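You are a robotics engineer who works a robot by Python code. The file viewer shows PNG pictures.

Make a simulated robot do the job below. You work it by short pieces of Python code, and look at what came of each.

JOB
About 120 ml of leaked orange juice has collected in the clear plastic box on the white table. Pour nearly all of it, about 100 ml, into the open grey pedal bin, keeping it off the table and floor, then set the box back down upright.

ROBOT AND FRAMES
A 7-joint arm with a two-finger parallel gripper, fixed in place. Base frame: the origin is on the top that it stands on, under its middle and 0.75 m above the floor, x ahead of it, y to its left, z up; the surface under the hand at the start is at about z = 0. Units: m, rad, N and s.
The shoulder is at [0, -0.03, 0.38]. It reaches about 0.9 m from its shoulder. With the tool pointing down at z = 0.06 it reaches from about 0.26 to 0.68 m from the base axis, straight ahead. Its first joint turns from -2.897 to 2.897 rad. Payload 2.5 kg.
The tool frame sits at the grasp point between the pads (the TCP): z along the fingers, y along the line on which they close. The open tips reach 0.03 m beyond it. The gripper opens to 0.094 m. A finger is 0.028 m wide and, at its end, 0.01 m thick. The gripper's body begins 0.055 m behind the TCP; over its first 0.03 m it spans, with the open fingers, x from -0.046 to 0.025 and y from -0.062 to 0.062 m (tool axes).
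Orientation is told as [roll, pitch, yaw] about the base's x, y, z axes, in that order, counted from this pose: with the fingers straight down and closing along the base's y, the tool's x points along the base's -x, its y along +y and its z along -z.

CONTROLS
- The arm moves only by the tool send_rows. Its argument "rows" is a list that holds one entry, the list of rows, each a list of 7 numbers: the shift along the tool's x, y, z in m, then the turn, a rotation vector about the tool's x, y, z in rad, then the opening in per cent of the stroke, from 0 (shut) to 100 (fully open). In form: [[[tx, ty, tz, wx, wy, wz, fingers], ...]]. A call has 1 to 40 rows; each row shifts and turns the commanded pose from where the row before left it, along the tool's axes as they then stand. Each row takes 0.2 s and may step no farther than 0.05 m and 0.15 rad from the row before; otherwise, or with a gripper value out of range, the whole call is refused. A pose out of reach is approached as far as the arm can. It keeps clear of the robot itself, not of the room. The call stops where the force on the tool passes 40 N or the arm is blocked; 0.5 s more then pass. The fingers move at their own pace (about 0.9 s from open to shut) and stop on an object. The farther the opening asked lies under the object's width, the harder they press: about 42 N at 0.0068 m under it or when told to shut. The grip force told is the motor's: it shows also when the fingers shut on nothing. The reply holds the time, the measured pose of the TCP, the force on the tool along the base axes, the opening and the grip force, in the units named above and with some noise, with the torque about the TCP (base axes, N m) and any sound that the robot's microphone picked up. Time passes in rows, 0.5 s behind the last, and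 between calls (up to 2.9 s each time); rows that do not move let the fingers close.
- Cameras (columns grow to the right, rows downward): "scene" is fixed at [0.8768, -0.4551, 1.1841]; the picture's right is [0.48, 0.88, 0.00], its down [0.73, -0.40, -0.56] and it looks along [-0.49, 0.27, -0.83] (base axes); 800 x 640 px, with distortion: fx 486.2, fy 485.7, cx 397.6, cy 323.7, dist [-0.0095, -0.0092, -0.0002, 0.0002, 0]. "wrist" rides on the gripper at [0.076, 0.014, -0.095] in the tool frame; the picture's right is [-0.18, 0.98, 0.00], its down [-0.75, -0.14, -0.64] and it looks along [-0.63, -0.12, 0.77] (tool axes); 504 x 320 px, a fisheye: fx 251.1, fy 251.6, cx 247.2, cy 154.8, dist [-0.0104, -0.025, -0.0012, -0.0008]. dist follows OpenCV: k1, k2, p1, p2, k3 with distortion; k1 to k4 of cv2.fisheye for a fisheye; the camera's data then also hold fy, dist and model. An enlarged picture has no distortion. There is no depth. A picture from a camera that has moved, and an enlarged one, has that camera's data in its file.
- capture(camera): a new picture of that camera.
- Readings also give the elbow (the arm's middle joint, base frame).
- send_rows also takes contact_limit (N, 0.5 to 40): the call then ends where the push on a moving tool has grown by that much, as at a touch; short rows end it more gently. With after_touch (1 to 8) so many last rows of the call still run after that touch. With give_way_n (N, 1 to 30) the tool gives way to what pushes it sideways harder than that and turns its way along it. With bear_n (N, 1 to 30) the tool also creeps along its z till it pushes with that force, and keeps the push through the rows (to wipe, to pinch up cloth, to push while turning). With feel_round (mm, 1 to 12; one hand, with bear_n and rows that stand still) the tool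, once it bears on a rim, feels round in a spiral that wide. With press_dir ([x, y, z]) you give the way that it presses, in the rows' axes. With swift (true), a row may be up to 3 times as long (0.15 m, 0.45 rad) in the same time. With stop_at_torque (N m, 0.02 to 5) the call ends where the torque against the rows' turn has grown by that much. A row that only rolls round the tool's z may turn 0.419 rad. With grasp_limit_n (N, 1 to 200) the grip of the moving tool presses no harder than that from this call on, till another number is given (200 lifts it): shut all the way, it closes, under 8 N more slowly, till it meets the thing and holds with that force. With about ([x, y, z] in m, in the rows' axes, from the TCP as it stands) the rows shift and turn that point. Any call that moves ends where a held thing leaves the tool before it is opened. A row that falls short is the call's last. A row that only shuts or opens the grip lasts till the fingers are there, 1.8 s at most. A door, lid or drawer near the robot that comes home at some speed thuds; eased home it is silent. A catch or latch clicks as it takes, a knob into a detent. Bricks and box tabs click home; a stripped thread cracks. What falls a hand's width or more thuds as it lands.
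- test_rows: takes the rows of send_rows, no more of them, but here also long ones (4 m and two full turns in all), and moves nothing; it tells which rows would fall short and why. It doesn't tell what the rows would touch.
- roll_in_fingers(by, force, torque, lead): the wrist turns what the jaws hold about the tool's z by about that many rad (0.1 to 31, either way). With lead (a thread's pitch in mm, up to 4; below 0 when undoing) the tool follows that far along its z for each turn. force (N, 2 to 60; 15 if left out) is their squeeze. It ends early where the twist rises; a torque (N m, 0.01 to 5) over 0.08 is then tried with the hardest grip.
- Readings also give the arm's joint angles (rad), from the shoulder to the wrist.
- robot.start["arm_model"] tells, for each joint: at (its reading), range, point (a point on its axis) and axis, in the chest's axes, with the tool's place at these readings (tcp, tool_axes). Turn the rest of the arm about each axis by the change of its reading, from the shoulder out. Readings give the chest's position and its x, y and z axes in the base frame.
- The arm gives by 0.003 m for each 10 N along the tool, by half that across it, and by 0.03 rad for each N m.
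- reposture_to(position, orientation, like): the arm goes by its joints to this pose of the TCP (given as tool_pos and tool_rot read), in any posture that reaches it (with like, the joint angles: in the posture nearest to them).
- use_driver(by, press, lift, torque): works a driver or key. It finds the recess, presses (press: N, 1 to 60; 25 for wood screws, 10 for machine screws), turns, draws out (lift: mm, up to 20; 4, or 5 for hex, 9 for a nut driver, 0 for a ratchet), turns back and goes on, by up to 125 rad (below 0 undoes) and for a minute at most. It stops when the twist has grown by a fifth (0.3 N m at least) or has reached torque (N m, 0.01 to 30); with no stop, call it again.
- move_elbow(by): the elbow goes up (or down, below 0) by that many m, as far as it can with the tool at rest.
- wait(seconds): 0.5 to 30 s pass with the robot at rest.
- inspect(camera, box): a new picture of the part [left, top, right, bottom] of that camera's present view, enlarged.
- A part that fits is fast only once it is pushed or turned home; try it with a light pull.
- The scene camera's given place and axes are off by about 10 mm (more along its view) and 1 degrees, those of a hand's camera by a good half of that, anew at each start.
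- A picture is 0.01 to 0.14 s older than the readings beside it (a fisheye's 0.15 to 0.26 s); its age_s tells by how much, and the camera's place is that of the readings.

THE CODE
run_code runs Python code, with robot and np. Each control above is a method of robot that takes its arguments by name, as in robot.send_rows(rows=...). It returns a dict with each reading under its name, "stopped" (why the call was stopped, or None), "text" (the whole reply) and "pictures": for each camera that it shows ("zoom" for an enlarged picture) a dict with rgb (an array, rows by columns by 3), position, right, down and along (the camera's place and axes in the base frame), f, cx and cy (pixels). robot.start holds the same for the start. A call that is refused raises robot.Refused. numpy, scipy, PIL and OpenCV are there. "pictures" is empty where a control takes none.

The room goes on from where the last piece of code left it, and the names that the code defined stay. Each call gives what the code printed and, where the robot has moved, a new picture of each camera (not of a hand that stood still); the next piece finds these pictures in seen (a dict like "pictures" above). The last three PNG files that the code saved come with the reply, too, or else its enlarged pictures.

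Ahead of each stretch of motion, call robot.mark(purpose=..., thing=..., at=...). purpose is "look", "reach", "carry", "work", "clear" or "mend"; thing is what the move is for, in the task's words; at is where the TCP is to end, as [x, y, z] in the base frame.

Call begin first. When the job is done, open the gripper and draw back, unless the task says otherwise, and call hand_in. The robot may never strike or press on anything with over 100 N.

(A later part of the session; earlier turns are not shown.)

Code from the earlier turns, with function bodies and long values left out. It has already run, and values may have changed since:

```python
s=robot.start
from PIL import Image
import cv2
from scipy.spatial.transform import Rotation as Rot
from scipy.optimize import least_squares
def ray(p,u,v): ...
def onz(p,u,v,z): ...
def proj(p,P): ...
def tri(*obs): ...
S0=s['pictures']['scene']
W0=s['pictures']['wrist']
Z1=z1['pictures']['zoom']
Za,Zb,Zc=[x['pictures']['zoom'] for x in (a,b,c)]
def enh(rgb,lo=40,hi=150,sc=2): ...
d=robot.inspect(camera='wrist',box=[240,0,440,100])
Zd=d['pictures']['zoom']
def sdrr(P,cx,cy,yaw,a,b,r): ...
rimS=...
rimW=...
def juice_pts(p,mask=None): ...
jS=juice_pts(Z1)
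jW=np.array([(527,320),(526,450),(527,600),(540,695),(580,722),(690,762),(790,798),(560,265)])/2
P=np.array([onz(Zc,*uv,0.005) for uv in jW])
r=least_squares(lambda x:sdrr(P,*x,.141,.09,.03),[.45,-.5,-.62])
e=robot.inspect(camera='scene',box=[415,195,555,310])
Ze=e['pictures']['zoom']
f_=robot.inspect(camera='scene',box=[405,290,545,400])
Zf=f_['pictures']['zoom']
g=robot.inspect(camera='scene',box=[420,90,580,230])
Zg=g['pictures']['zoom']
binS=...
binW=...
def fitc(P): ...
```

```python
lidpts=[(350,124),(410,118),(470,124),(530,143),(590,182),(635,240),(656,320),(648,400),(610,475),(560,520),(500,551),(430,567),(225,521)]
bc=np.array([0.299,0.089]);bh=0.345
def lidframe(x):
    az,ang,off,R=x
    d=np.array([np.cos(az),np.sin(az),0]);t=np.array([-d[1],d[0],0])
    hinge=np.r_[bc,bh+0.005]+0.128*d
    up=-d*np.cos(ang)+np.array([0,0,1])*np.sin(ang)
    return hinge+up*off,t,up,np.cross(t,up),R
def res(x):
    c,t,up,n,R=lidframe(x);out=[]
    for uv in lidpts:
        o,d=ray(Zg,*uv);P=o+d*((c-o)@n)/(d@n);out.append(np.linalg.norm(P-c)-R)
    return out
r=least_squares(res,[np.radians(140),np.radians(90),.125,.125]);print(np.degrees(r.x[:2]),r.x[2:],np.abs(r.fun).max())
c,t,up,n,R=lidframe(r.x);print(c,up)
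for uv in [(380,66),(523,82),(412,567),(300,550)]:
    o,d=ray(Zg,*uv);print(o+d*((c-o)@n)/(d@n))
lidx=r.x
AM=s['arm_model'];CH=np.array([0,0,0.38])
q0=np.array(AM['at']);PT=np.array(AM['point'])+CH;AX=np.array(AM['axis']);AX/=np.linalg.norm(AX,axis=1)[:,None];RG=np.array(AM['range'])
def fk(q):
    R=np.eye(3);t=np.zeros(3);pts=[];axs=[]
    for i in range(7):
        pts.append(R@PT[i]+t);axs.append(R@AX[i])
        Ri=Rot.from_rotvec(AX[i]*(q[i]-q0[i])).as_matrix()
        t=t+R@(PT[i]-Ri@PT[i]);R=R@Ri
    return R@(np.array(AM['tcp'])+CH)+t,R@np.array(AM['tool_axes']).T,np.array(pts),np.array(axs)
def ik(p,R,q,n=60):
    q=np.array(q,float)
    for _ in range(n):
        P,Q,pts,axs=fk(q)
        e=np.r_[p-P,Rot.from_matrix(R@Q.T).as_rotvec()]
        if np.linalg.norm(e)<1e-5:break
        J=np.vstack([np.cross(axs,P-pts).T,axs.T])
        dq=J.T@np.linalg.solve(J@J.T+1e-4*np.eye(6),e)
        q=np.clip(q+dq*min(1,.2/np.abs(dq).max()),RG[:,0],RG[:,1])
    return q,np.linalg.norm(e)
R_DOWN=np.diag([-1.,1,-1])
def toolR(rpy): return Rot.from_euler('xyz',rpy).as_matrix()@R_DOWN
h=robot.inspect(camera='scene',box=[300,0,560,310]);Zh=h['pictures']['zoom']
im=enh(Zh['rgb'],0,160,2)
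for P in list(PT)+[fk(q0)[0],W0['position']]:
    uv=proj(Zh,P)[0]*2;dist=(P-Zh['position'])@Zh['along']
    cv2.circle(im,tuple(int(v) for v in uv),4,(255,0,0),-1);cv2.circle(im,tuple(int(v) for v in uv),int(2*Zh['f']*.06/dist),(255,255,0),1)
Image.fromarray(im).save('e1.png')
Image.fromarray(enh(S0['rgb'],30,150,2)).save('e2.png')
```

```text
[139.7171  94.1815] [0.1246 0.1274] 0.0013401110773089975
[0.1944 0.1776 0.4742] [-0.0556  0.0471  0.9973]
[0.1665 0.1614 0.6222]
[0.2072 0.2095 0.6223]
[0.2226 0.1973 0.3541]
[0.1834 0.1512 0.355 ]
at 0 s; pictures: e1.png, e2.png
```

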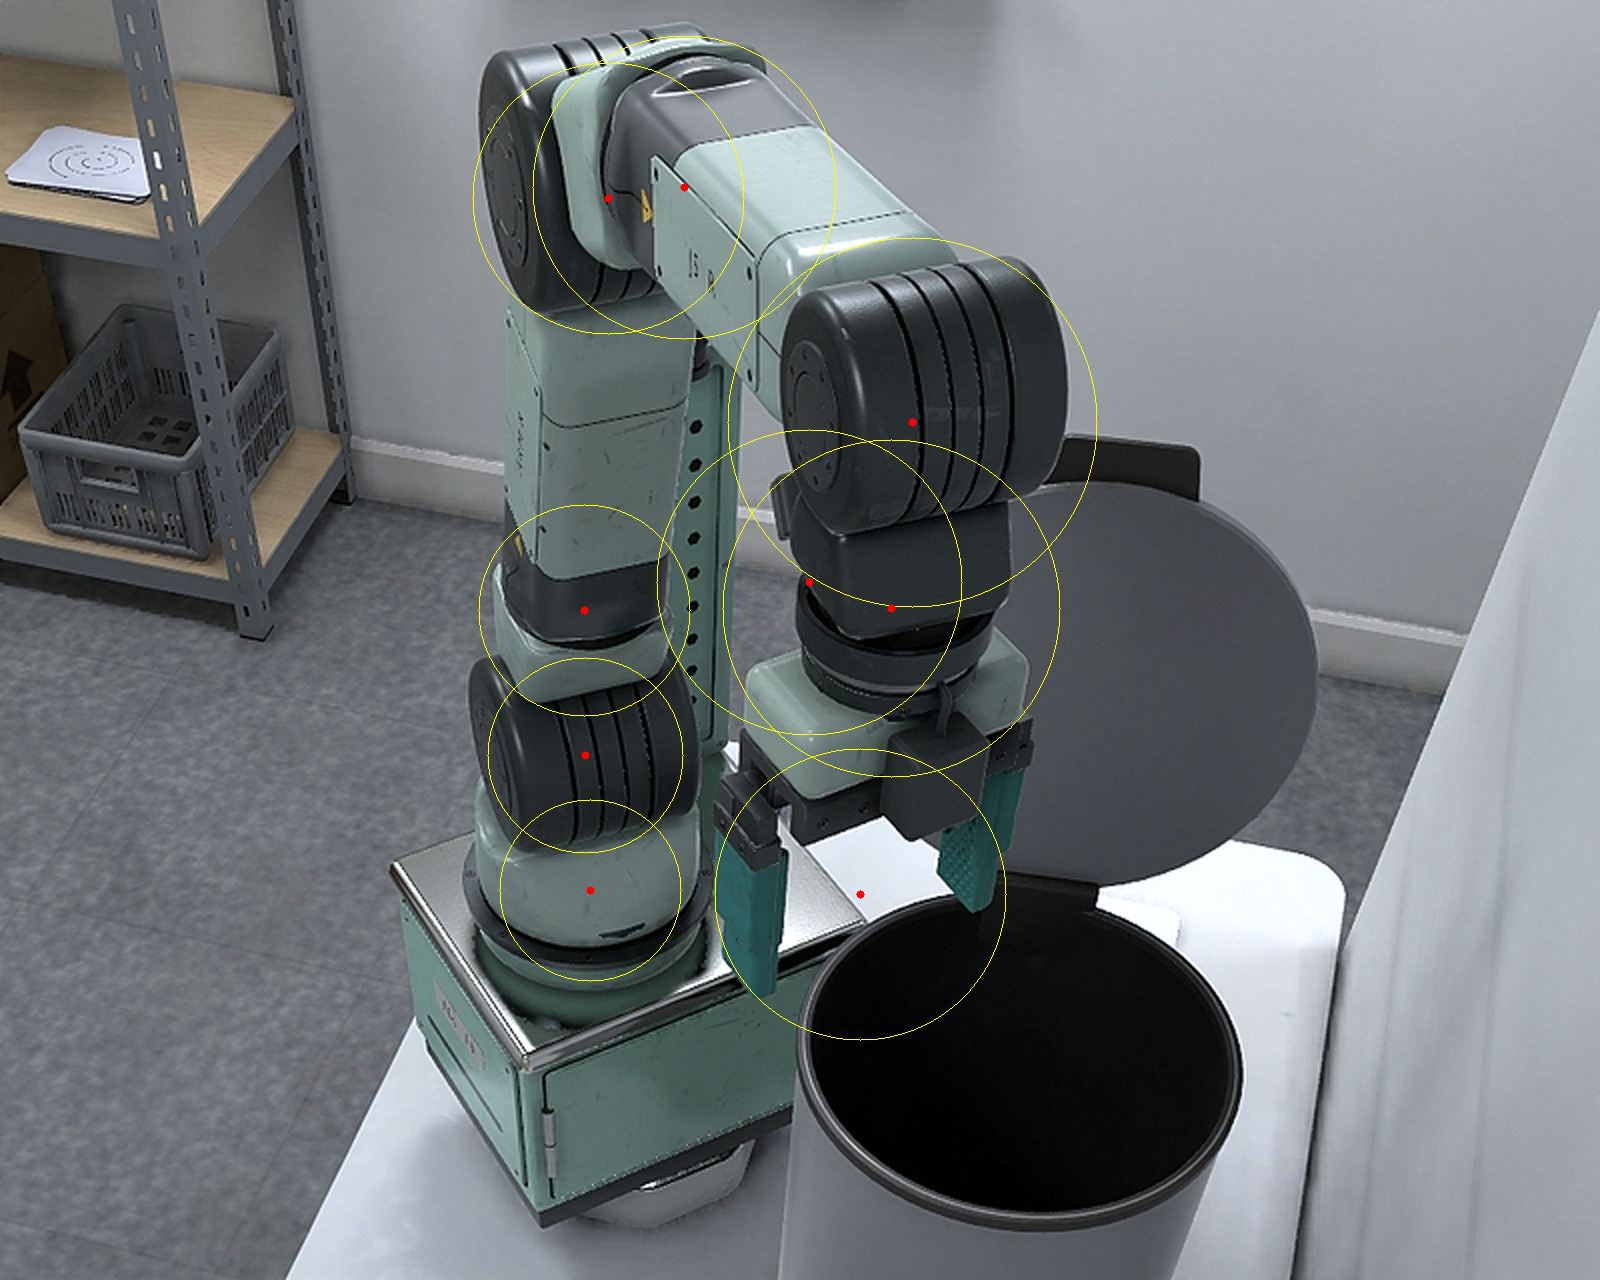

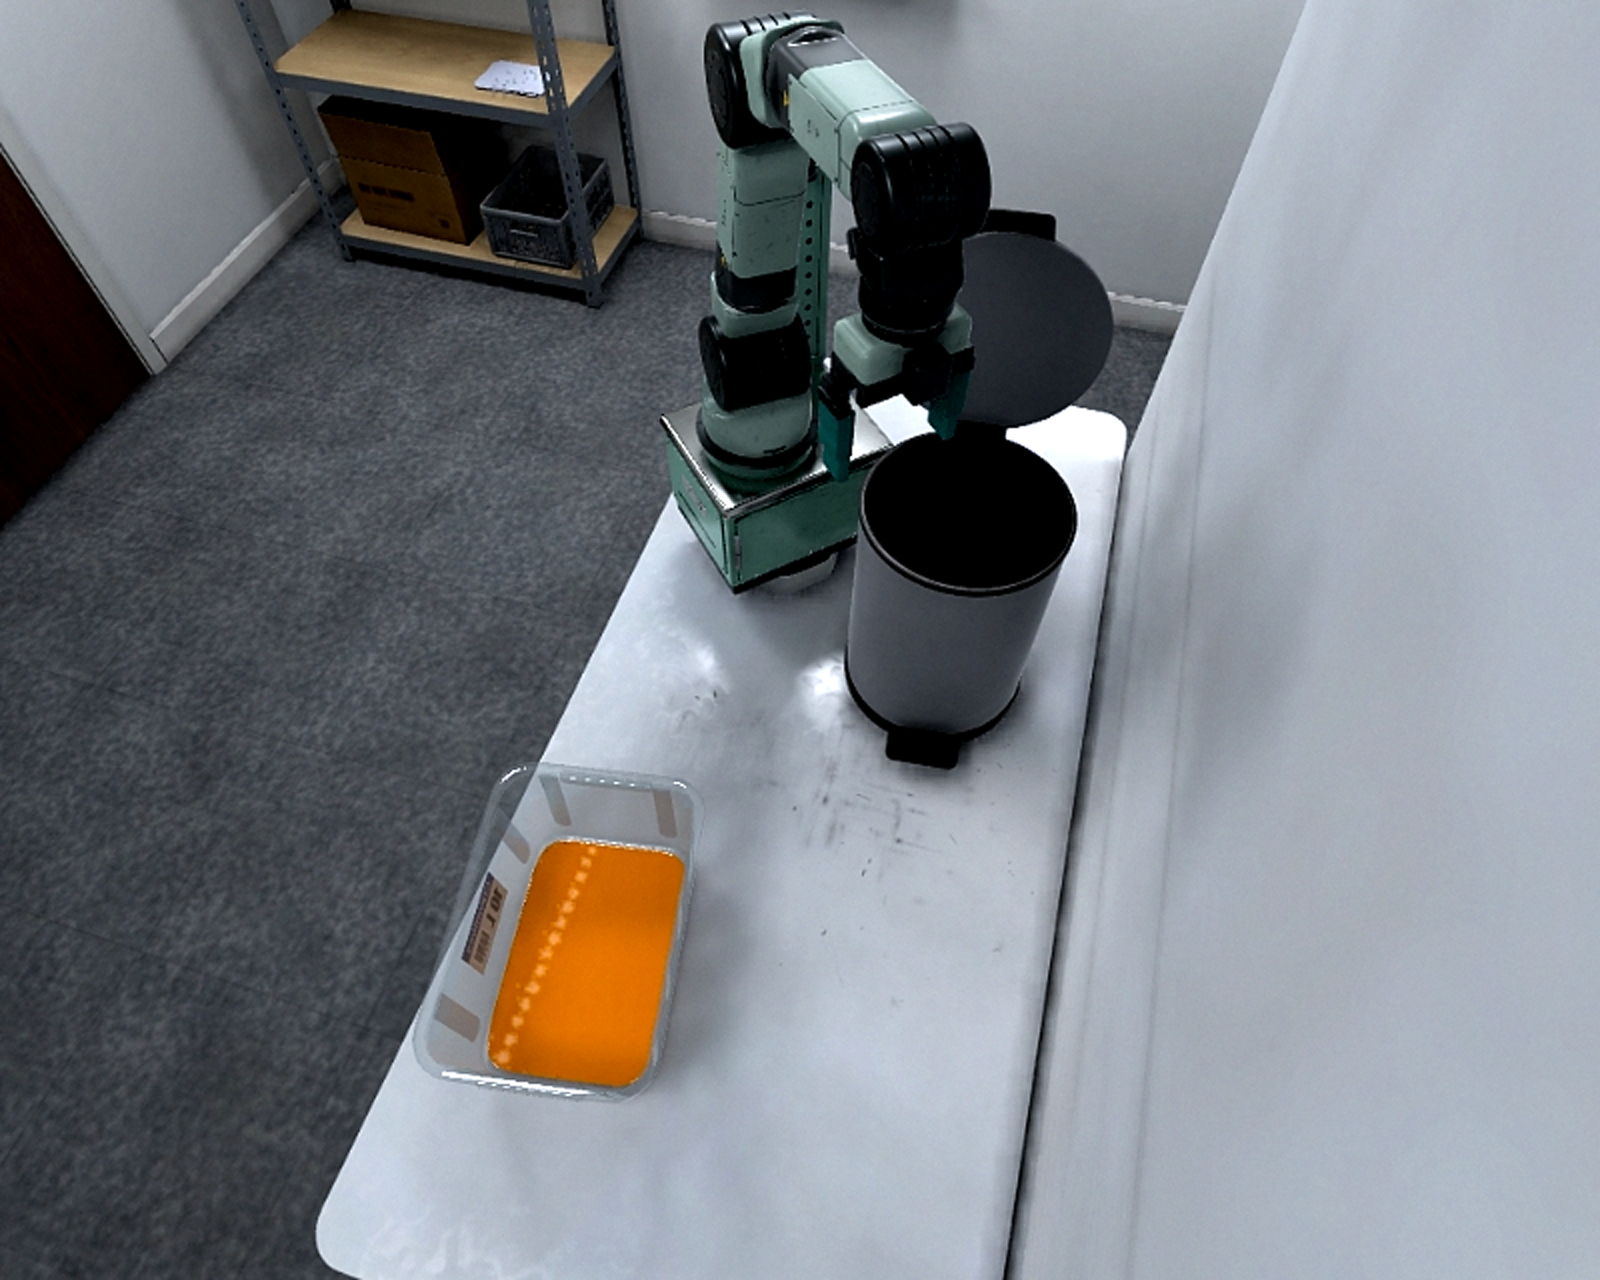

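```python
BOX=dict(c=np.array([0.459,-0.502,0]),yaw=np.radians(-35.3),a=.176,b=.125,r=.044,H=.158,fl=.012,a0=.143,b0=.095,r0=.033)
BIN=np.array([0.305,0.081]);BH=.347;BR=.124
def rr(a,b,r,z,n=6,m=8):
    out=[]
    cs=[(a-r,b-r,0),(-a+r,b-r,90),(-a+r,-b+r,180),(a-r,-b+r,270)]
    arcs=[[(cx+r*np.cos(np.radians(t0+t)),cy+r*np.sin(np.radians(t0+t)),z) for t in np.linspace(0,90,n)] for cx,cy,t0 in cs]
    for i in range(4):
        out+=arcs[i];p=np.array(arcs[i][-1]);q=np.array(arcs[(i+1)%4][0])
        out+=[tuple(p+(q-p)*k/m) for k in range(1,m)]
    return np.array(out)
def boxcloud(B):
    L=[rr(B['a'],B['b'],B['r'],B['H']),rr(B['a'],B['b'],B['r'],B['H']-.012)]
    for k in np.linspace(0,.85,6):
        L.append(rr(B['a0']+(B['a']-B['fl']-B['a0'])*k+.003,B['b0']+(B['b']-B['fl']-B['b0'])*k+.003,B['r0'],B['H']*k))
    return np.vstack(L)
CL=boxcloud(BOX)
Rz=lambda a:Rot.from_euler('z',a).as_matrix()
Rx=lambda a:Rot.from_euler('x',a).as_matrix()
Ry=lambda a:Rot.from_euler('y',a).as_matrix()
lc,lt,lup,ln,lR=lidframe(lidx);lc=lc+np.r_[BIN-bc,0]
def d_lid(P):
    d=P-lc;x=d@lt;y=d@lup;z=d@ln
    a=np.hypot(np.maximum(np.hypot(x,y)-lR,0),np.maximum(abs(z)-.008,0))
    b=np.sqrt(np.maximum(abs(x)-.035,0)**2+np.maximum(abs(y-.13)-.02,0)**2+np.maximum(abs(z)-.008,0)**2)
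    return np.minimum(a,b)
def d_bin(P):
    rr_=np.linalg.norm(P[:,:2]-BIN,axis=1)
    return np.hypot(np.maximum(abs(rr_-(BR-.004))-.004,0),np.maximum(P[:,2]-BH,0))
def d_wall(P): return .497-(P[:,0]+P[:,1])*.7071
def grasp_in_box(gx,side=1,lean=np.radians(6),depth=.025,pitch=0):
    B=BOX
    p=np.array([gx,side*(B['b']-B['fl']/2-depth*np.tan(lean)),B['H']-depth])
    R=Rx(-side*lean)@Ry(pitch)@R_DOWN
    return p,R
GS=np.array([[0,0,0,.025],[0,.04,-.085,.04],[0,-.04,-.085,.04],[-.03,0,-.08,.03],[.076,.014,-.1,.03],[0,0,-.135,.042],[0,0,-.205,.06]])
def lip_in_box(psi):
    B=BOX;d=np.array([np.cos(psi),np.sin(psi),0])
    return np.array([np.sign(d[0])*(B['a']-B['r']),np.sign(d[1])*(B['b']-B['r']),B['H']])+d*(B['r']-B['fl'])
def boxpose(lip,phi,psi,th):
    R=Rz(phi)@Ry(th)@Rz(-psi)
    return np.array(lip)-R@lip_in_box(psi),R
def armsph(q):
    _,_,pts,_=fk(q);S=[]
    for a,b,r in((pts[0],pts[1],.07),(pts[1],pts[3],.062),(pts[3],pts[4],.065),(pts[4],pts[5],.05)):
        S+=[np.r_[a+(b-a)*k,r] for k in np.linspace(0,1,7)]
    return np.array(S)
def clear(pb,Rb,G,q=None):
    P=CL@Rb.T+pb;pt=pb+Rb@G[0];Rt=Rb@G[1];S=GS[:,:3]@Rt.T+pt
    o=dict(bw=d_wall(P).min(),bb=d_bin(P).min(),bl=d_lid(P).min(),gl=(d_lid(S)-GS[:,3]).min(),gw=(d_wall(S)-GS[:,3]).min())
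    if q is not None:
        A=armsph(q);o['al']=(d_lid(A[:,:3])-A[:,3]).min()
        o['ab']=(np.linalg.norm(P[:,None]-A[None,:,:3],axis=2)-A[:,3]).min()
    return o,pt,Rt
res_=[]
for side,psis in((1,(220,230,240)),(-1,(120,135,150))):
  G=grasp_in_box(0,side)
  for psi in psis:
    for phi in range(130,200,10):
      for du in (0,.03):
        for dv in (0,-.03):
          xy=BIN+du*np.array([.707,-.707])+dv*np.array([.707,.707]);m={}
          for th,z in((55,.45),(68,.415),(85,.40)):
            o,pt,Rt=clear(*boxpose([*xy,z],np.radians(phi),np.radians(psi),np.radians(th)),G)
            for k in o:m[k]=min(m.get(k,9),o[k])
          res_.append((min(m['bw'],m['gl'],m['bl']),side,psi,phi,du,dv,{k:round(float(v),3) for k,v in m.items()},pt,np.linalg.norm(pt-.205*Rt[:,2]-PT[1])))
res_.sort(key=lambda x:-x[0])
for sd in (1,-1):
    for x in [r for r in res_ if r[1]==sd][:10]:print(x[1:])
```

```text
(1, 240, 170, 0.03, -0.03, {'bw': 0.049, 'bb': 0.04, 'bl': 0.112, 'gl': 0.057, 'gw': 0.124}, array([0.3499, 0.0148, 0.6657]), np.float64(0.36789135030272047))
(1, 240, 170, 0, -0.03, {'bw': 0.049, 'bb': 0.031, 'bl': 0.083, 'gl': 0.041, 'gw': 0.124}, array([0.3287, 0.036 , 0.6657]), np.float64(0.36547405355979595))
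(1, 220, 130, 0.03, 0, {'bw': 0.058, 'bb': 0.043, 'bl': 0.148, 'gl': 0.04, 'gw': 0.056}, array([0.4076, 0.066 , 0.6568]), np.float64(0.49761812290757523))
(1, 240, 160, 0.03, -0.03, {'bw': 0.077, 'bb': 0.042, 'bl': 0.133, 'gl': 0.038, 'gw': 0.132}, array([0.3451, 0.0074, 0.6657]), np.float64(0.3776515754566128))
(1, 220, 130, 0, 0, {'bw': 0.058, 'bb': 0.037, 'bl': 0.118, 'gl': 0.037, 'gw': 0.056}, array([0.3864, 0.0872, 0.6568]), np.float64(0.49727800810972034))
(1, 240, 160, 0, -0.03, {'bw': 0.077, 'bb': 0.032, 'bl': 0.103, 'gl': 0.034, 'gw': 0.132}, array([0.3239, 0.0286, 0.6657]), np.float64(0.3764215232191158))
(1, 240, 180, 0, -0.03, {'bw': 0.028, 'bb': 0.031, 'bl': 0.064, 'gl': 0.037, 'gw': 0.114}, array([0.3321, 0.0442, 0.6657]), np.float64(0.35769583404398375))
(1, 240, 180, 0.03, -0.03, {'bw': 0.028, 'bb': 0.038, 'bl': 0.093, 'gl': 0.064, 'gw': 0.114}, array([0.3533, 0.023 , 0.6657]), np.float64(0.36164596761982204))
(1, 240, 160, 0.03, 0, {'bw': 0.047, 'bb': 0.042, 'bl': 0.135, 'gl': 0.026, 'gw': 0.102}, array([0.3663, 0.0286, 0.6657]), np.float64(0.393976993775393))
(1, 230, 170, 0.03, -0.03, {'bw': 0.035, 'bb': 0.041, 'bl': 0.098, 'gl': 0.026, 'gw': 0.093}, array([0.357 , 0.0556, 0.6648]), np.float64(0.38155910075266763))
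(-1, 150, 140, 0.03, -0.03, {'bw': 0.065, 'bb': 0.043, 'bl': 0.147, 'gl': 0.064, 'gw': 0.285}, array([ 0.273 , -0.0715,  0.6419]), np.float64(0.3179233218846584))
(-1, 150, 140, 0, -0.03, {'bw': 0.065, 'bb': 0.037, 'bl': 0.117, 'gl': 0.063, 'gw': 0.285}, array([ 0.2518, -0.0503,  0.6419]), np.float64(0.31720327959616007))
(-1, 150, 130, 0, -0.03, {'bw': 0.081, 'bb': 0.038, 'bl': 0.111, 'gl': 0.044, 'gw': 0.288}, array([ 0.2331, -0.0431,  0.6419]), np.float64(0.3302580853713284))
(-1, 150, 130, 0.03, -0.03, {'bw': 0.081, 'bb': 0.044, 'bl': 0.141, 'gl': 0.044, 'gw': 0.288}, array([ 0.2544, -0.0643,  0.6419]), np.float64(0.3289930150631818))
(-1, 150, 150, 0, -0.03, {'bw': 0.042, 'bb': 0.035, 'bl': 0.115, 'gl': 0.078, 'gw': 0.269}, array([ 0.2714, -0.0542,  0.6419]), np.float64(0.3091332476318402))
(-1, 150, 150, 0.03, -0.03, {'bw': 0.042, 'bb': 0.043, 'bl': 0.145, 'gl': 0.083, 'gw': 0.269}, array([ 0.2926, -0.0754,  0.6419]), np.float64(0.31237075855879987))
(-1, 150, 140, 0, 0, {'bw': 0.035, 'bb': 0.037, 'bl': 0.119, 'gl': 0.041, 'gw': 0.255}, array([ 0.273 , -0.0291,  0.6419]), np.float64(0.33040856837327487))
(-1, 150, 140, 0.03, 0, {'bw': 0.035, 'bb': 0.043, 'bl': 0.149, 'gl': 0.044, 'gw': 0.255}, array([ 0.2942, -0.0503,  0.6419]), np.float64(0.3310998943915469))
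(-1, 150, 130, 0, 0, {'bw': 0.051, 'bb': 0.037, 'bl': 0.111, 'gl': 0.019, 'gw': 0.258}, array([ 0.2544, -0.0219,  0.6419]), np.float64(0.345329790469351))
(-1, 150, 130, 0.03, 0, {'bw': 0.051, 'bb': 0.043, 'bl': 0.14, 'gl': 0.018, 'gw': 0.258}, array([ 0.2756, -0.0431,  0.6419]), np.float64(0.3441201319202833))
at 0 s; pictures: none, as the robot has not moved
```

```python
def rows_from(poses,p,R,op):
    rows=[]
    for i,(p2,R2) in enumerate(poses):
        o=op[i] if hasattr(op,'__len__') else op
        rows.append([*map(float,R.T@(p2-p)),*map(float,Rot.from_matrix(R.T@R2).as_rotvec()),float(o)]);p,R=p2,R2
    return rows
G=grasp_in_box(0,1)
Rb0=Rz(BOX['yaw']);pb0=BOX['c']
tool=lambda pb,Rb,G:(pb+Rb@G[0],Rb@G[1])
PSI=np.radians(237);PHI=np.radians(167)
LXY=BIN+.02*np.array([.707,-.707])-.03*np.array([.707,.707])
print(LXY,'lip0',pb0+Rb0@lip_in_box(PSI),np.degrees(PSI+BOX['yaw']))
bps=[(pb0+[0,0,.1],Rb0),(pb0,Rb0),(pb0+[0,0,.1],Rb0),
 boxpose([.29,-.35,.42],np.radians(190),PSI,np.radians(15)),
 boxpose([.30,-.15,.50],np.radians(175),PSI,np.radians(35)),
 boxpose([*LXY,.46],PHI,PSI,np.radians(55)),
 boxpose([*LXY,.415],PHI,PSI,np.radians(68)),
 boxpose([*LXY,.40],PHI,PSI,np.radians(85)),
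 boxpose([*LXY,.41],PHI,PSI,np.radians(95))]
q=q0.copy();pp,RR=fk(q)[:2]
from scipy.spatial.transform import Slerp
for pb,Rb in bps:
    pt,Rt=tool(pb,Rb,G);sl=Slerp([0,1],Rot.from_matrix([RR,Rt]))
    for k in np.linspace(.1,1,10): q,e=ik(pp+(pt-pp)*k,sl(k).as_matrix(),q)
    pp,RR=pt,Rt
    print(pt,q,round(e,4),{k:round(float(v),3) for k,v in clear(pb,Rb,G,q)[0].items()})
t=robot.test_rows(rows=[rows_from([tool(*b,G) for b in bps],np.array(s['tool_pos']),toolR(s['tool_rot']),50)]);print(t['text'])
```

```text
[0.2979 0.0457] lip0 [ 0.2747 -0.5037  0.158 ] 201.70000000000002
[ 0.5262 -0.407   0.233 ] [ 0.4978  1.054  -0.2148  0.9327  0.0889  1.1676 -0.0241] 0.0 {'bw': 0.382, 'bb': 0.283, 'bl': 0.487, 'gl': 0.515, 'gw': 0.325, 'al': 0.093, 'ab': 0.129}
[ 0.5262 -0.407   0.133 ] [ 0.5018  1.2038 -0.2037  0.9414  0.1008  1.0101 -0.014 ] 0.0 {'bw': 0.382, 'bb': 0.283, 'bl': 0.521, 'gl': 0.533, 'gw': 0.325, 'al': 0.095, 'ab': 0.129}
[ 0.5262 -0.407   0.233 ] [ 0.4978  1.054  -0.2148  0.9327  0.0889  1.1676 -0.0241] 0.0 {'bw': 0.382, 'bb': 0.283, 'bl': 0.487, 'gl': 0.515, 'gw': 0.325, 'al': 0.093, 'ab': 0.129}
[ 0.5532 -0.3068  0.4656] [ 0.3879  0.6822 -0.205   0.9319  0.2025  1.3705  0.2671] 0.0 {'bw': 0.307, 'bb': 0.202, 'bl': 0.388, 'gl': 0.455, 'gw': 0.252, 'al': 0.078, 'ab': 0.129}
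[ 0.5339 -0.1737  0.6341] [ 0.1055  0.2846 -0.2472  1.1271  0.1395  1.2165  0.7616] 0.0 {'bw': 0.167, 'bb': 0.132, 'bl': 0.26, 'gl': 0.353, 'gw': 0.19, 'al': 0.07, 'ab': 0.129}
[0.4677 0.0032 0.6664] [-0.2767 -0.088  -0.0276  1.618  -0.5427  0.8937  1.6844] 0.0 {'bw': 0.052, 'bb': 0.048, 'bl': 0.131, 'gl': 0.183, 'gw': 0.118, 'al': 0.093, 'ab': 0.129}
[0.4181 0.0146 0.6554] [-0.2272 -0.2808  0.113   1.9434 -0.9033  0.7036  2.0853] 0.0 {'bw': 0.061, 'bb': 0.038, 'bl': 0.128, 'gl': 0.101, 'gw': 0.148, 'al': 0.101, 'ab': 0.129}
[0.3444 0.0316 0.6662] [-0.0864 -0.5242  0.3367  2.2233 -1.3122  0.6317  2.5748] 0.0 {'bw': 0.081, 'bb': 0.058, 'bl': 0.104, 'gl': 0.039, 'gw': 0.189, 'al': 0.049, 'ab': 0.129}
[0.2986 0.0422 0.6806] [-0.0444 -0.6685  0.4327  2.3306 -1.4807  0.6516  2.7876] 0.0 {'bw': 0.096, 'bb': 0.08, 'bl': 0.08, 'gl': 0.018, 'gw': 0.211, 'al': 0.051, 'ab': 0.129}
every row is in reach
at 0 s; pictures: scene, wrist
```

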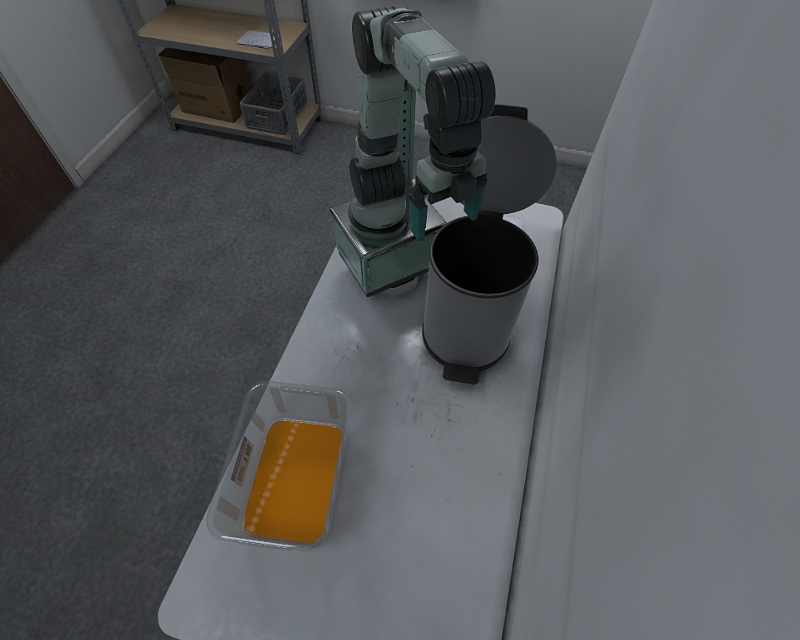

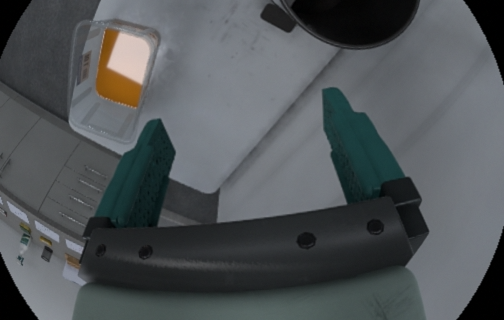

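```python
from scipy.interpolate import CubicSpline, PchipInterpolator
from scipy.spatial.transform import RotationSpline
def retime(dense,vmax,wmax,ramp=3):
    # dense: list of (p,R); returns poses with eased speed
    P=np.array([d[0] for d in dense]);Rs=Rot.from_matrix([d[1] for d in dense])
    ds=np.maximum(np.linalg.norm(np.diff(P,axis=0),axis=1)/vmax,(Rs[:-1].inv()*Rs[1:]).magnitude()/wmax)+1e-9
    S=np.r_[0,np.cumsum(ds)];n=int(np.ceil(S[-1]+ramp))
    v=np.array([min(1,(i+.5)/ramp,(n-i-.5)/ramp) for i in range(n)]);t=np.cumsum(v)/v.sum()*S[-1];t[-1]=S[-1]
    sl=Slerp(S,Rs)
    return [(np.array([np.interp(x,S,P[:,j]) for j in range(3)]),sl(x).as_matrix()) for x in t]
def curve(ws,n=200):
    P=np.array([w[0] for w in ws]);S=np.r_[0,np.cumsum(np.linalg.norm(np.diff(P,axis=0),axis=1)+1e-4)]
    cp=PchipInterpolator(S,P);R0=Rot.from_matrix(ws[0][1])
    cr=PchipInterpolator(S,[(Rot.from_matrix(w[1])*R0.inv()).as_rotvec() for w in ws])
    return [(cp(x),(Rot.from_rotvec(cr(x))*R0).as_matrix()) for x in np.linspace(0,S[-1],n)]
CMD=(np.array(s['tool_pos']),toolR(s['tool_rot']))
def go(poses,op,**kw):
    global CMD,last
    last=robot.send_rows(rows=[rows_from(poses,*CMD,op)],**kw);CMD=poses[-1]
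    print(last['text']);print('cmd',CMD[0],Rot.from_matrix(CMD[1]@R_DOWN).as_euler('xyz'))
    return last
pg,Rg=tool(pb0,Rb0,G);pre=pg-Rg[:,2]*.10
poses=retime(curve([CMD,(pre-Rg[:,2]*.08+[-.015,.03,0],Rg),(pre,Rg)]),.042,.1)
robot.mark(purpose='reach',thing='clear plastic box',at=list(map(float,pg)))
r1=go(poses,np.linspace(100,55,len(poses)))
```

```text
time: 3.7
tool_pos: [0.5337, -0.3984, 0.2336]
tool_rot: [-0.101, 0.001, -0.614]
contact_force: [0.4, 0.2, 0.8]
wrist_torque: [0.03, 0.0, 0.0]
width: 0.0524
gripper_force: 0.0
joint angles: [0.499, 1.054, -0.176, 0.927, 0.056, 1.171, 0.005]
elbow: [0.2939, -0.1932, 0.5279]
joints allow a turn about the tool's z of: [3.316, -3.316]
chest position: [-0.0007, 0.0007, 0.3801]
chest axes: [[1.0, 0.0, 0.0], [0.0, 1.0, 0.0], [0.0, 0.0, 1.0]]
cmd [ 0.5323 -0.3985  0.2325] [-0.1047  0.     -0.6161]
at 4 s; pictures: scene, wrist
```

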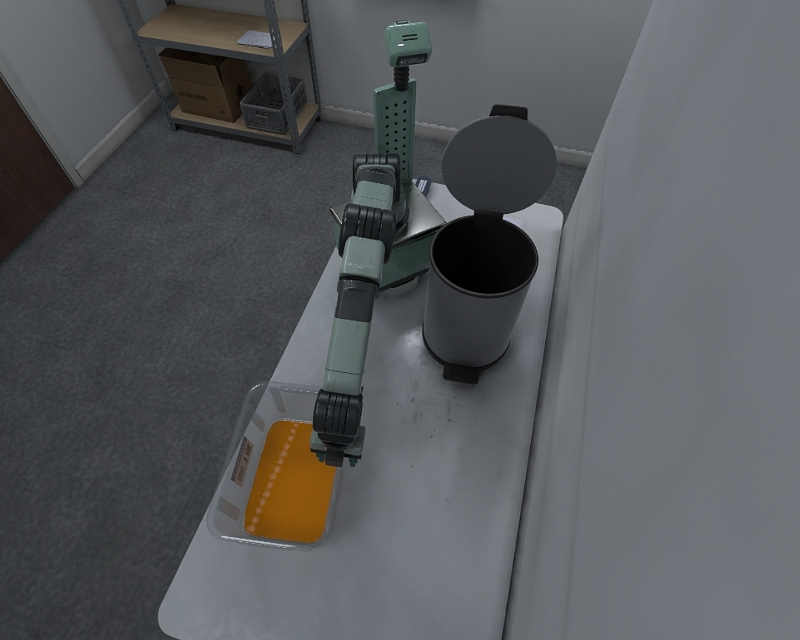

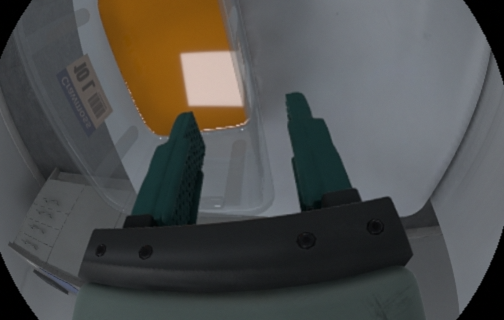

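```python
W1=seen['wrist'];S1=seen['scene']
Zi=robot.inspect(camera='wrist',box=[130,0,370,240])['pictures']['zoom']
Zj=robot.inspect(camera='wrist',box=[10,0,230,220])['pictures']['zoom']
def draw(p,im,sc,P,col,closed=True):
    C=(P-p['position'])@p['along'];uv=proj(p,P)*sc+(sc-1)/2
    n=len(P)
    for i in range(n if closed else n-1):
        j=(i+1)%n
        if C[i]>.02 and C[j]>.02 and np.abs(uv[[i,j]]).max()<5000: cv2.line(im,tuple(int(v) for v in uv[i]),tuple(int(v) for v in uv[j]),col,1,cv2.LINE_AA)
def overlay(p,pb,Rb,sc=2,lo=40,hi=150):
    B=BOX;im=enh(p['rgb'],lo,hi,sc)
    draw(p,im,sc,rr(B['a'],B['b'],B['r'],B['H'])@Rb.T+pb,(255,0,0))
    draw(p,im,sc,rr(B['a']-B['fl'],B['b']-B['fl'],B['r']-B['fl'],B['H'])@Rb.T+pb,(0,255,0))
    draw(p,im,sc,rr(B['a0'],B['b0'],B['r0'],.005)@Rb.T+pb,(0,0,255))
    return im
Image.fromarray(overlay(W1,pb0,Rb0,3)).save('e1.png')
Image.fromarray(enh(Zi['rgb'],50,150,2)).save('e2.png')
Image.fromarray(enh(Zj['rgb'],40,150,2)).save('e3.png')
```

```text
at 4 s; pictures: e1.png, e2.png, e3.png
```

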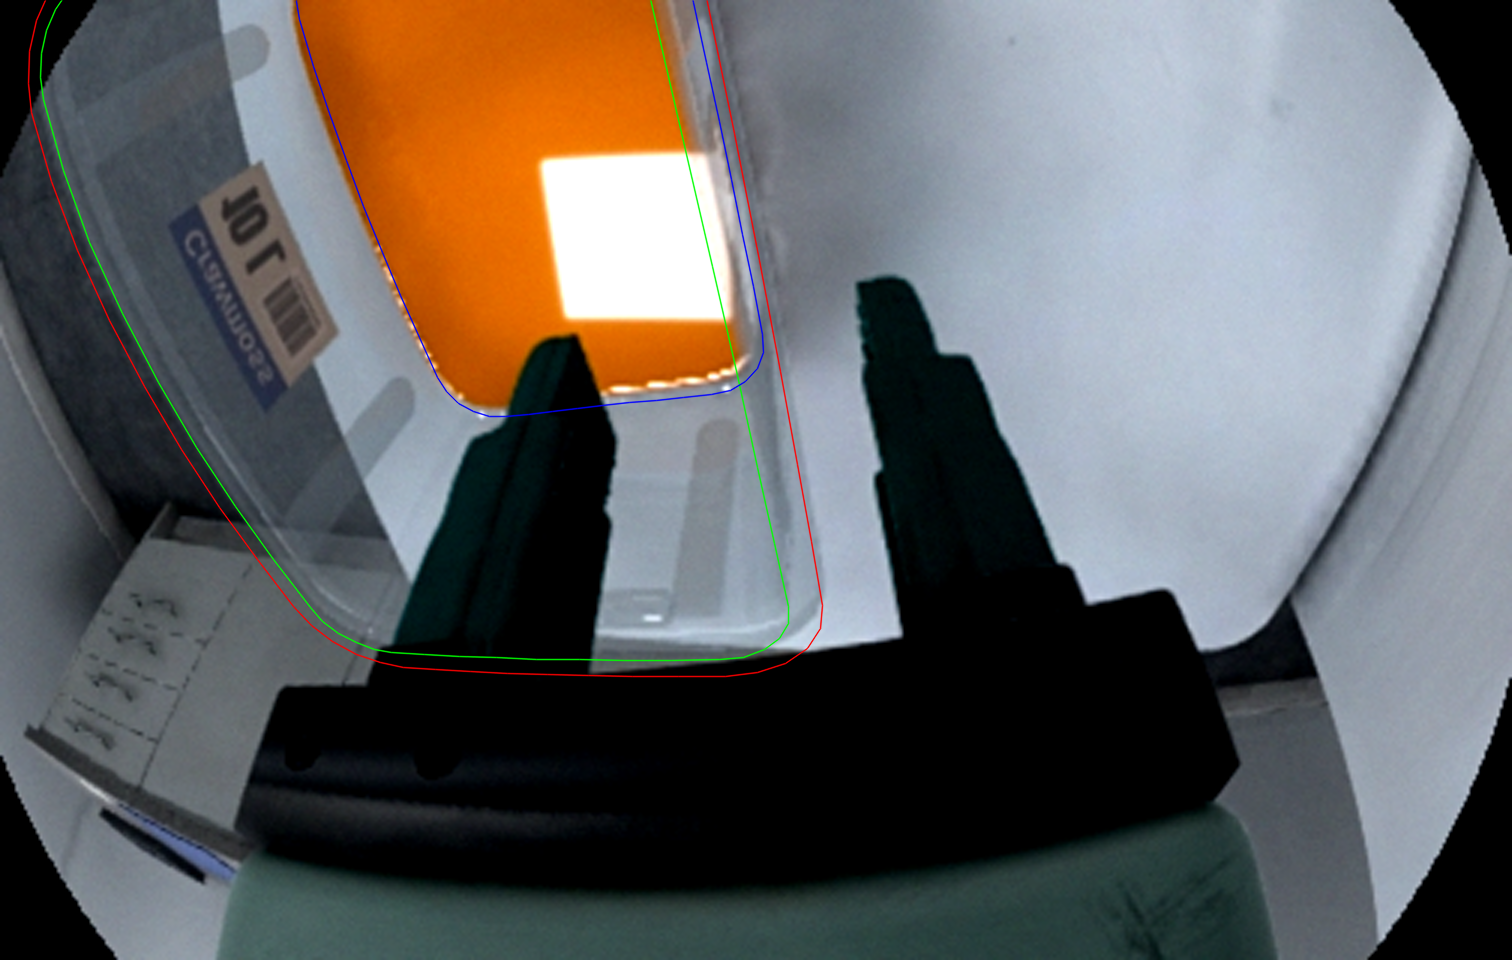

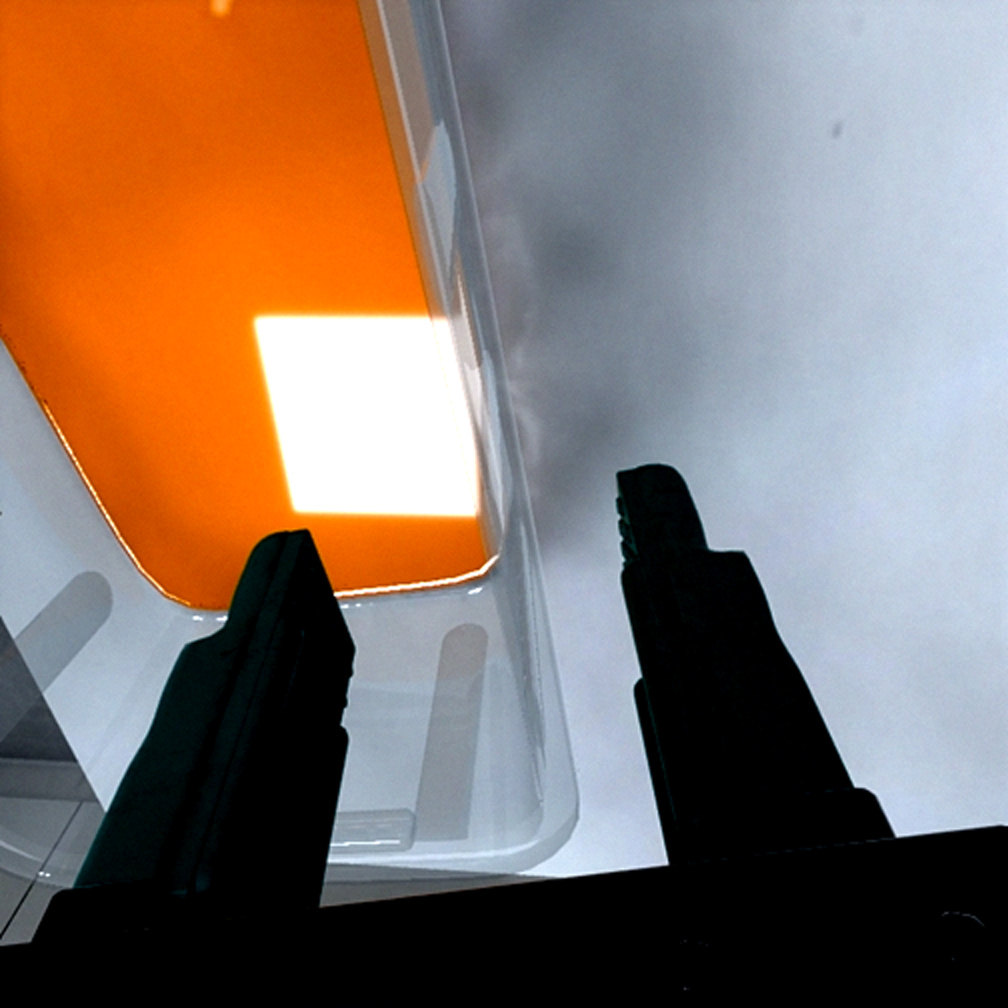

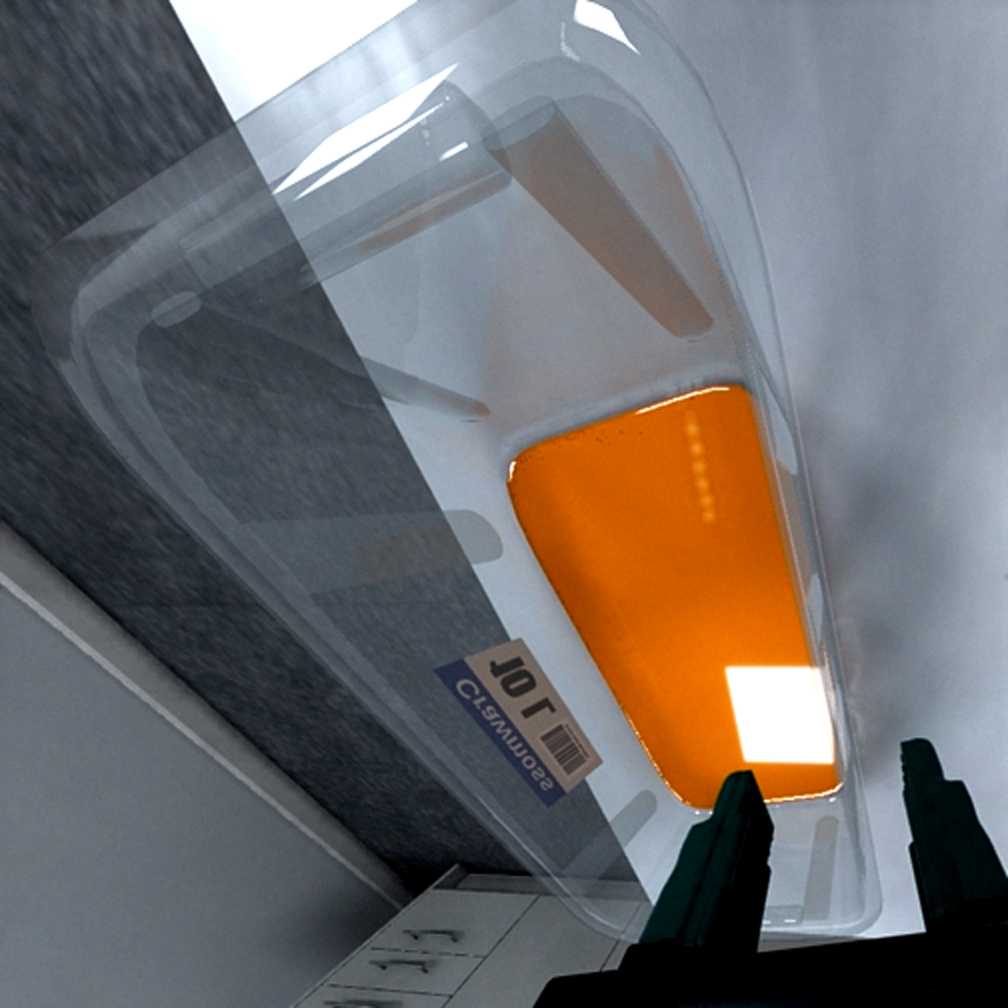

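```python
def corr(p,e):
    M=np.stack([p['right'],p['down'],p['along']],1);q=dict(p)
    q['position']=p['position']+M@e[:3];M2=M@Rot.from_rotvec(e[3:]).as_matrix()
    q['right'],q['down'],q['along']=M2.T;return q
def onzs(p,pts,z): return np.array([onz(p,u,v,z) for u,v in pts])
rimI=np.array([(442,0),(478,210),(515,420),(548,610),(578,790),(560,850),(510,873),(400,880)])/2
rimJ=np.array([(410,3),(235,122),(100,205),(36,265),(55,365),(150,505),(300,660),(450,812),(560,915),(600,938),(660,15),(720,125),(770,290)])/2
jI=np.array([(2,338),(50,415),(125,550),(165,596),(200,609),(380,591),(450,582),(490,570)])/2
jJ=np.array([(508,475),(530,448),(600,422),(690,392),(740,387),(525,540),(570,622),(620,705)])/2
rimW2=np.delete(rimW,-1,0)
jS2=np.array([p for p in jS if not(p[0]>530 and 215<p[1]<540)])
lab=[[(586,459),(358,450),(434,668)],[(503,724),(377,640),(549,806)],[(570,774),(464,603),(603,763)],[(644,516),(456,426),(521,638)]]
def tipsW(w): return np.array([[.014,w/2,.03],[.014,-w/2,.03]])
def BA(x):
    es,ew=x[:6],x[6:12];cx,cy,yaw,a,b,r,H,a0,b0,r0,bx,by,bh_,br,br0=x[12:]
    o=[es/np.array([.006,.006,.012,.012,.012,.012]),ew/np.array([.004,.004,.007,.007,.007,.007])]
    for p,e,pts,sg in((Z1,es,rimS,.002),(Zc,ew,rimW2,.002),(Zi,ew,rimI,.001),(Zj,ew,rimJ,.002)):
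        o.append(sdrr(onzs(corr(p,e),pts,H-.002),cx,cy,yaw,a,b,r)/sg)
    for p,e,pts,sg in((Z1,es,jS2[::3],.0015),(Zc,ew,jW[:-1],.002),(Zi,ew,jI,.0015),(Zj,ew,jJ,.0015)):
        o.append(sdrr(onzs(corr(p,e),pts,.006),cx,cy,yaw,a0,b0,r0)/sg)
    for L in lab:
        o.append(np.array(tri(*[(corr(p,e),u/2,v/2) for p,e,(u,v) in zip((Z1,Zc,Zj),(es,ew,ew),L)])[1])/.001)
    for p,e,pts in((Ze,es,binS),(Zd,ew,binW)):
        o.append((np.linalg.norm(onzs(corr(p,e),pts,bh_)[:,:2]-[bx,by],axis=1)-br)/.0012)
    o.append((np.linalg.norm(onzs(corr(Zf,es),[(100,290),(120,350),(160,400),(215,439),(440,469),(500,440),(555,395),(590,335)],0.002)[:,:2]-[bx,by],axis=1)-br0)/.002)
    o.append((proj(corr(Zg,es),[[.3825+.012,-.0926+.048,.5821]])[0]-[272,596])/5)
    o.append((proj(corr(Ze,es),[[.3825+.012,-.0926-.047,.5821]])[0]-[62,252])/6)
    return np.concatenate(o)
x0=np.r_[np.zeros(12),.459,-.502,-.616,.176,.125,.044,.158,.141,.094,.033,.305,.081,.345,.12,.127]
r=least_squares(BA,x0,x_scale=.01,loss='soft_l1');print(r.x,r.cost,np.abs(r.fun).max());print(np.sqrt(np.diag(np.linalg.inv(r.jac.T@r.jac))))
ES,EW=r.x[:6],r.x[6:12];xb=r.x[12:]
BOX.update(c=np.array([xb[0],xb[1],0]),yaw=xb[2],a=xb[3],b=xb[4],r=xb[5],H=xb[6],a0=xb[7],b0=xb[8],r0=xb[9])
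pb0=BOX['c'];Rb0=Rz(BOX['yaw'])
for uv in [(358,0),(425,300),(490,560),(378,0),(442,0)]:print((onz(corr(Zi,EW),uv[0]/2,uv[1]/2,BOX['H'])-pb0)@Rb0)
for L in lab: print('label',(tri(*[(corr(p,e),u/2,v/2) for p,e,(u,v) in zip((Z1,Zc,Zj),(ES,EW,EW),L)])[0]-pb0)@Rb0)
Image.fromarray(overlay(corr(Zi,EW),pb0,Rb0)).save('e1.png')
Image.fromarray(overlay(corr(Zj,EW),pb0,Rb0)).save('e2.png')
Image.fromarray(overlay(corr(Z1,ES),pb0,Rb0)).save('e3.png')
```

```text
[-0.0022 -0.0012  0.0115 -0.0043  0.0036 -0.0043  0.0009 -0.0014 -0.0023 -0.0009 -0.0043  0.0165  0.4548 -0.4972 -0.6183  0.1744  0.1263  0.0469  0.154
  0.138   0.0961  0.0339  0.3066  0.0818  0.3496  0.1194  0.1233] 55.48576102100604 8.176991009554463
[0.0034 0.0036 0.0038 0.0038 0.0033 0.0039 0.002  0.0026 0.0018 0.0035 0.0037 0.005  0.0018 0.0025 0.0067 0.0011 0.0007 0.0023 0.0015 0.0006 0.001  0.0022
 0.0029 0.0024 0.0023 0.0007 0.0013]
[-0.0761  0.1138  0.154 ]
[-0.0281  0.1132  0.154 ]
[0.0354 0.1141 0.154 ]
[-0.0754  0.1171  0.154 ]
[-0.0733  0.1276  0.154 ]
label [-0.0495 -0.1135  0.1135]
label [ 0.0504 -0.1138  0.1131]
label [ 0.0502 -0.1058  0.0516]
label [-0.0496 -0.1056  0.0517]
at 4 s; pictures: e1.png, e2.png, e3.png
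```

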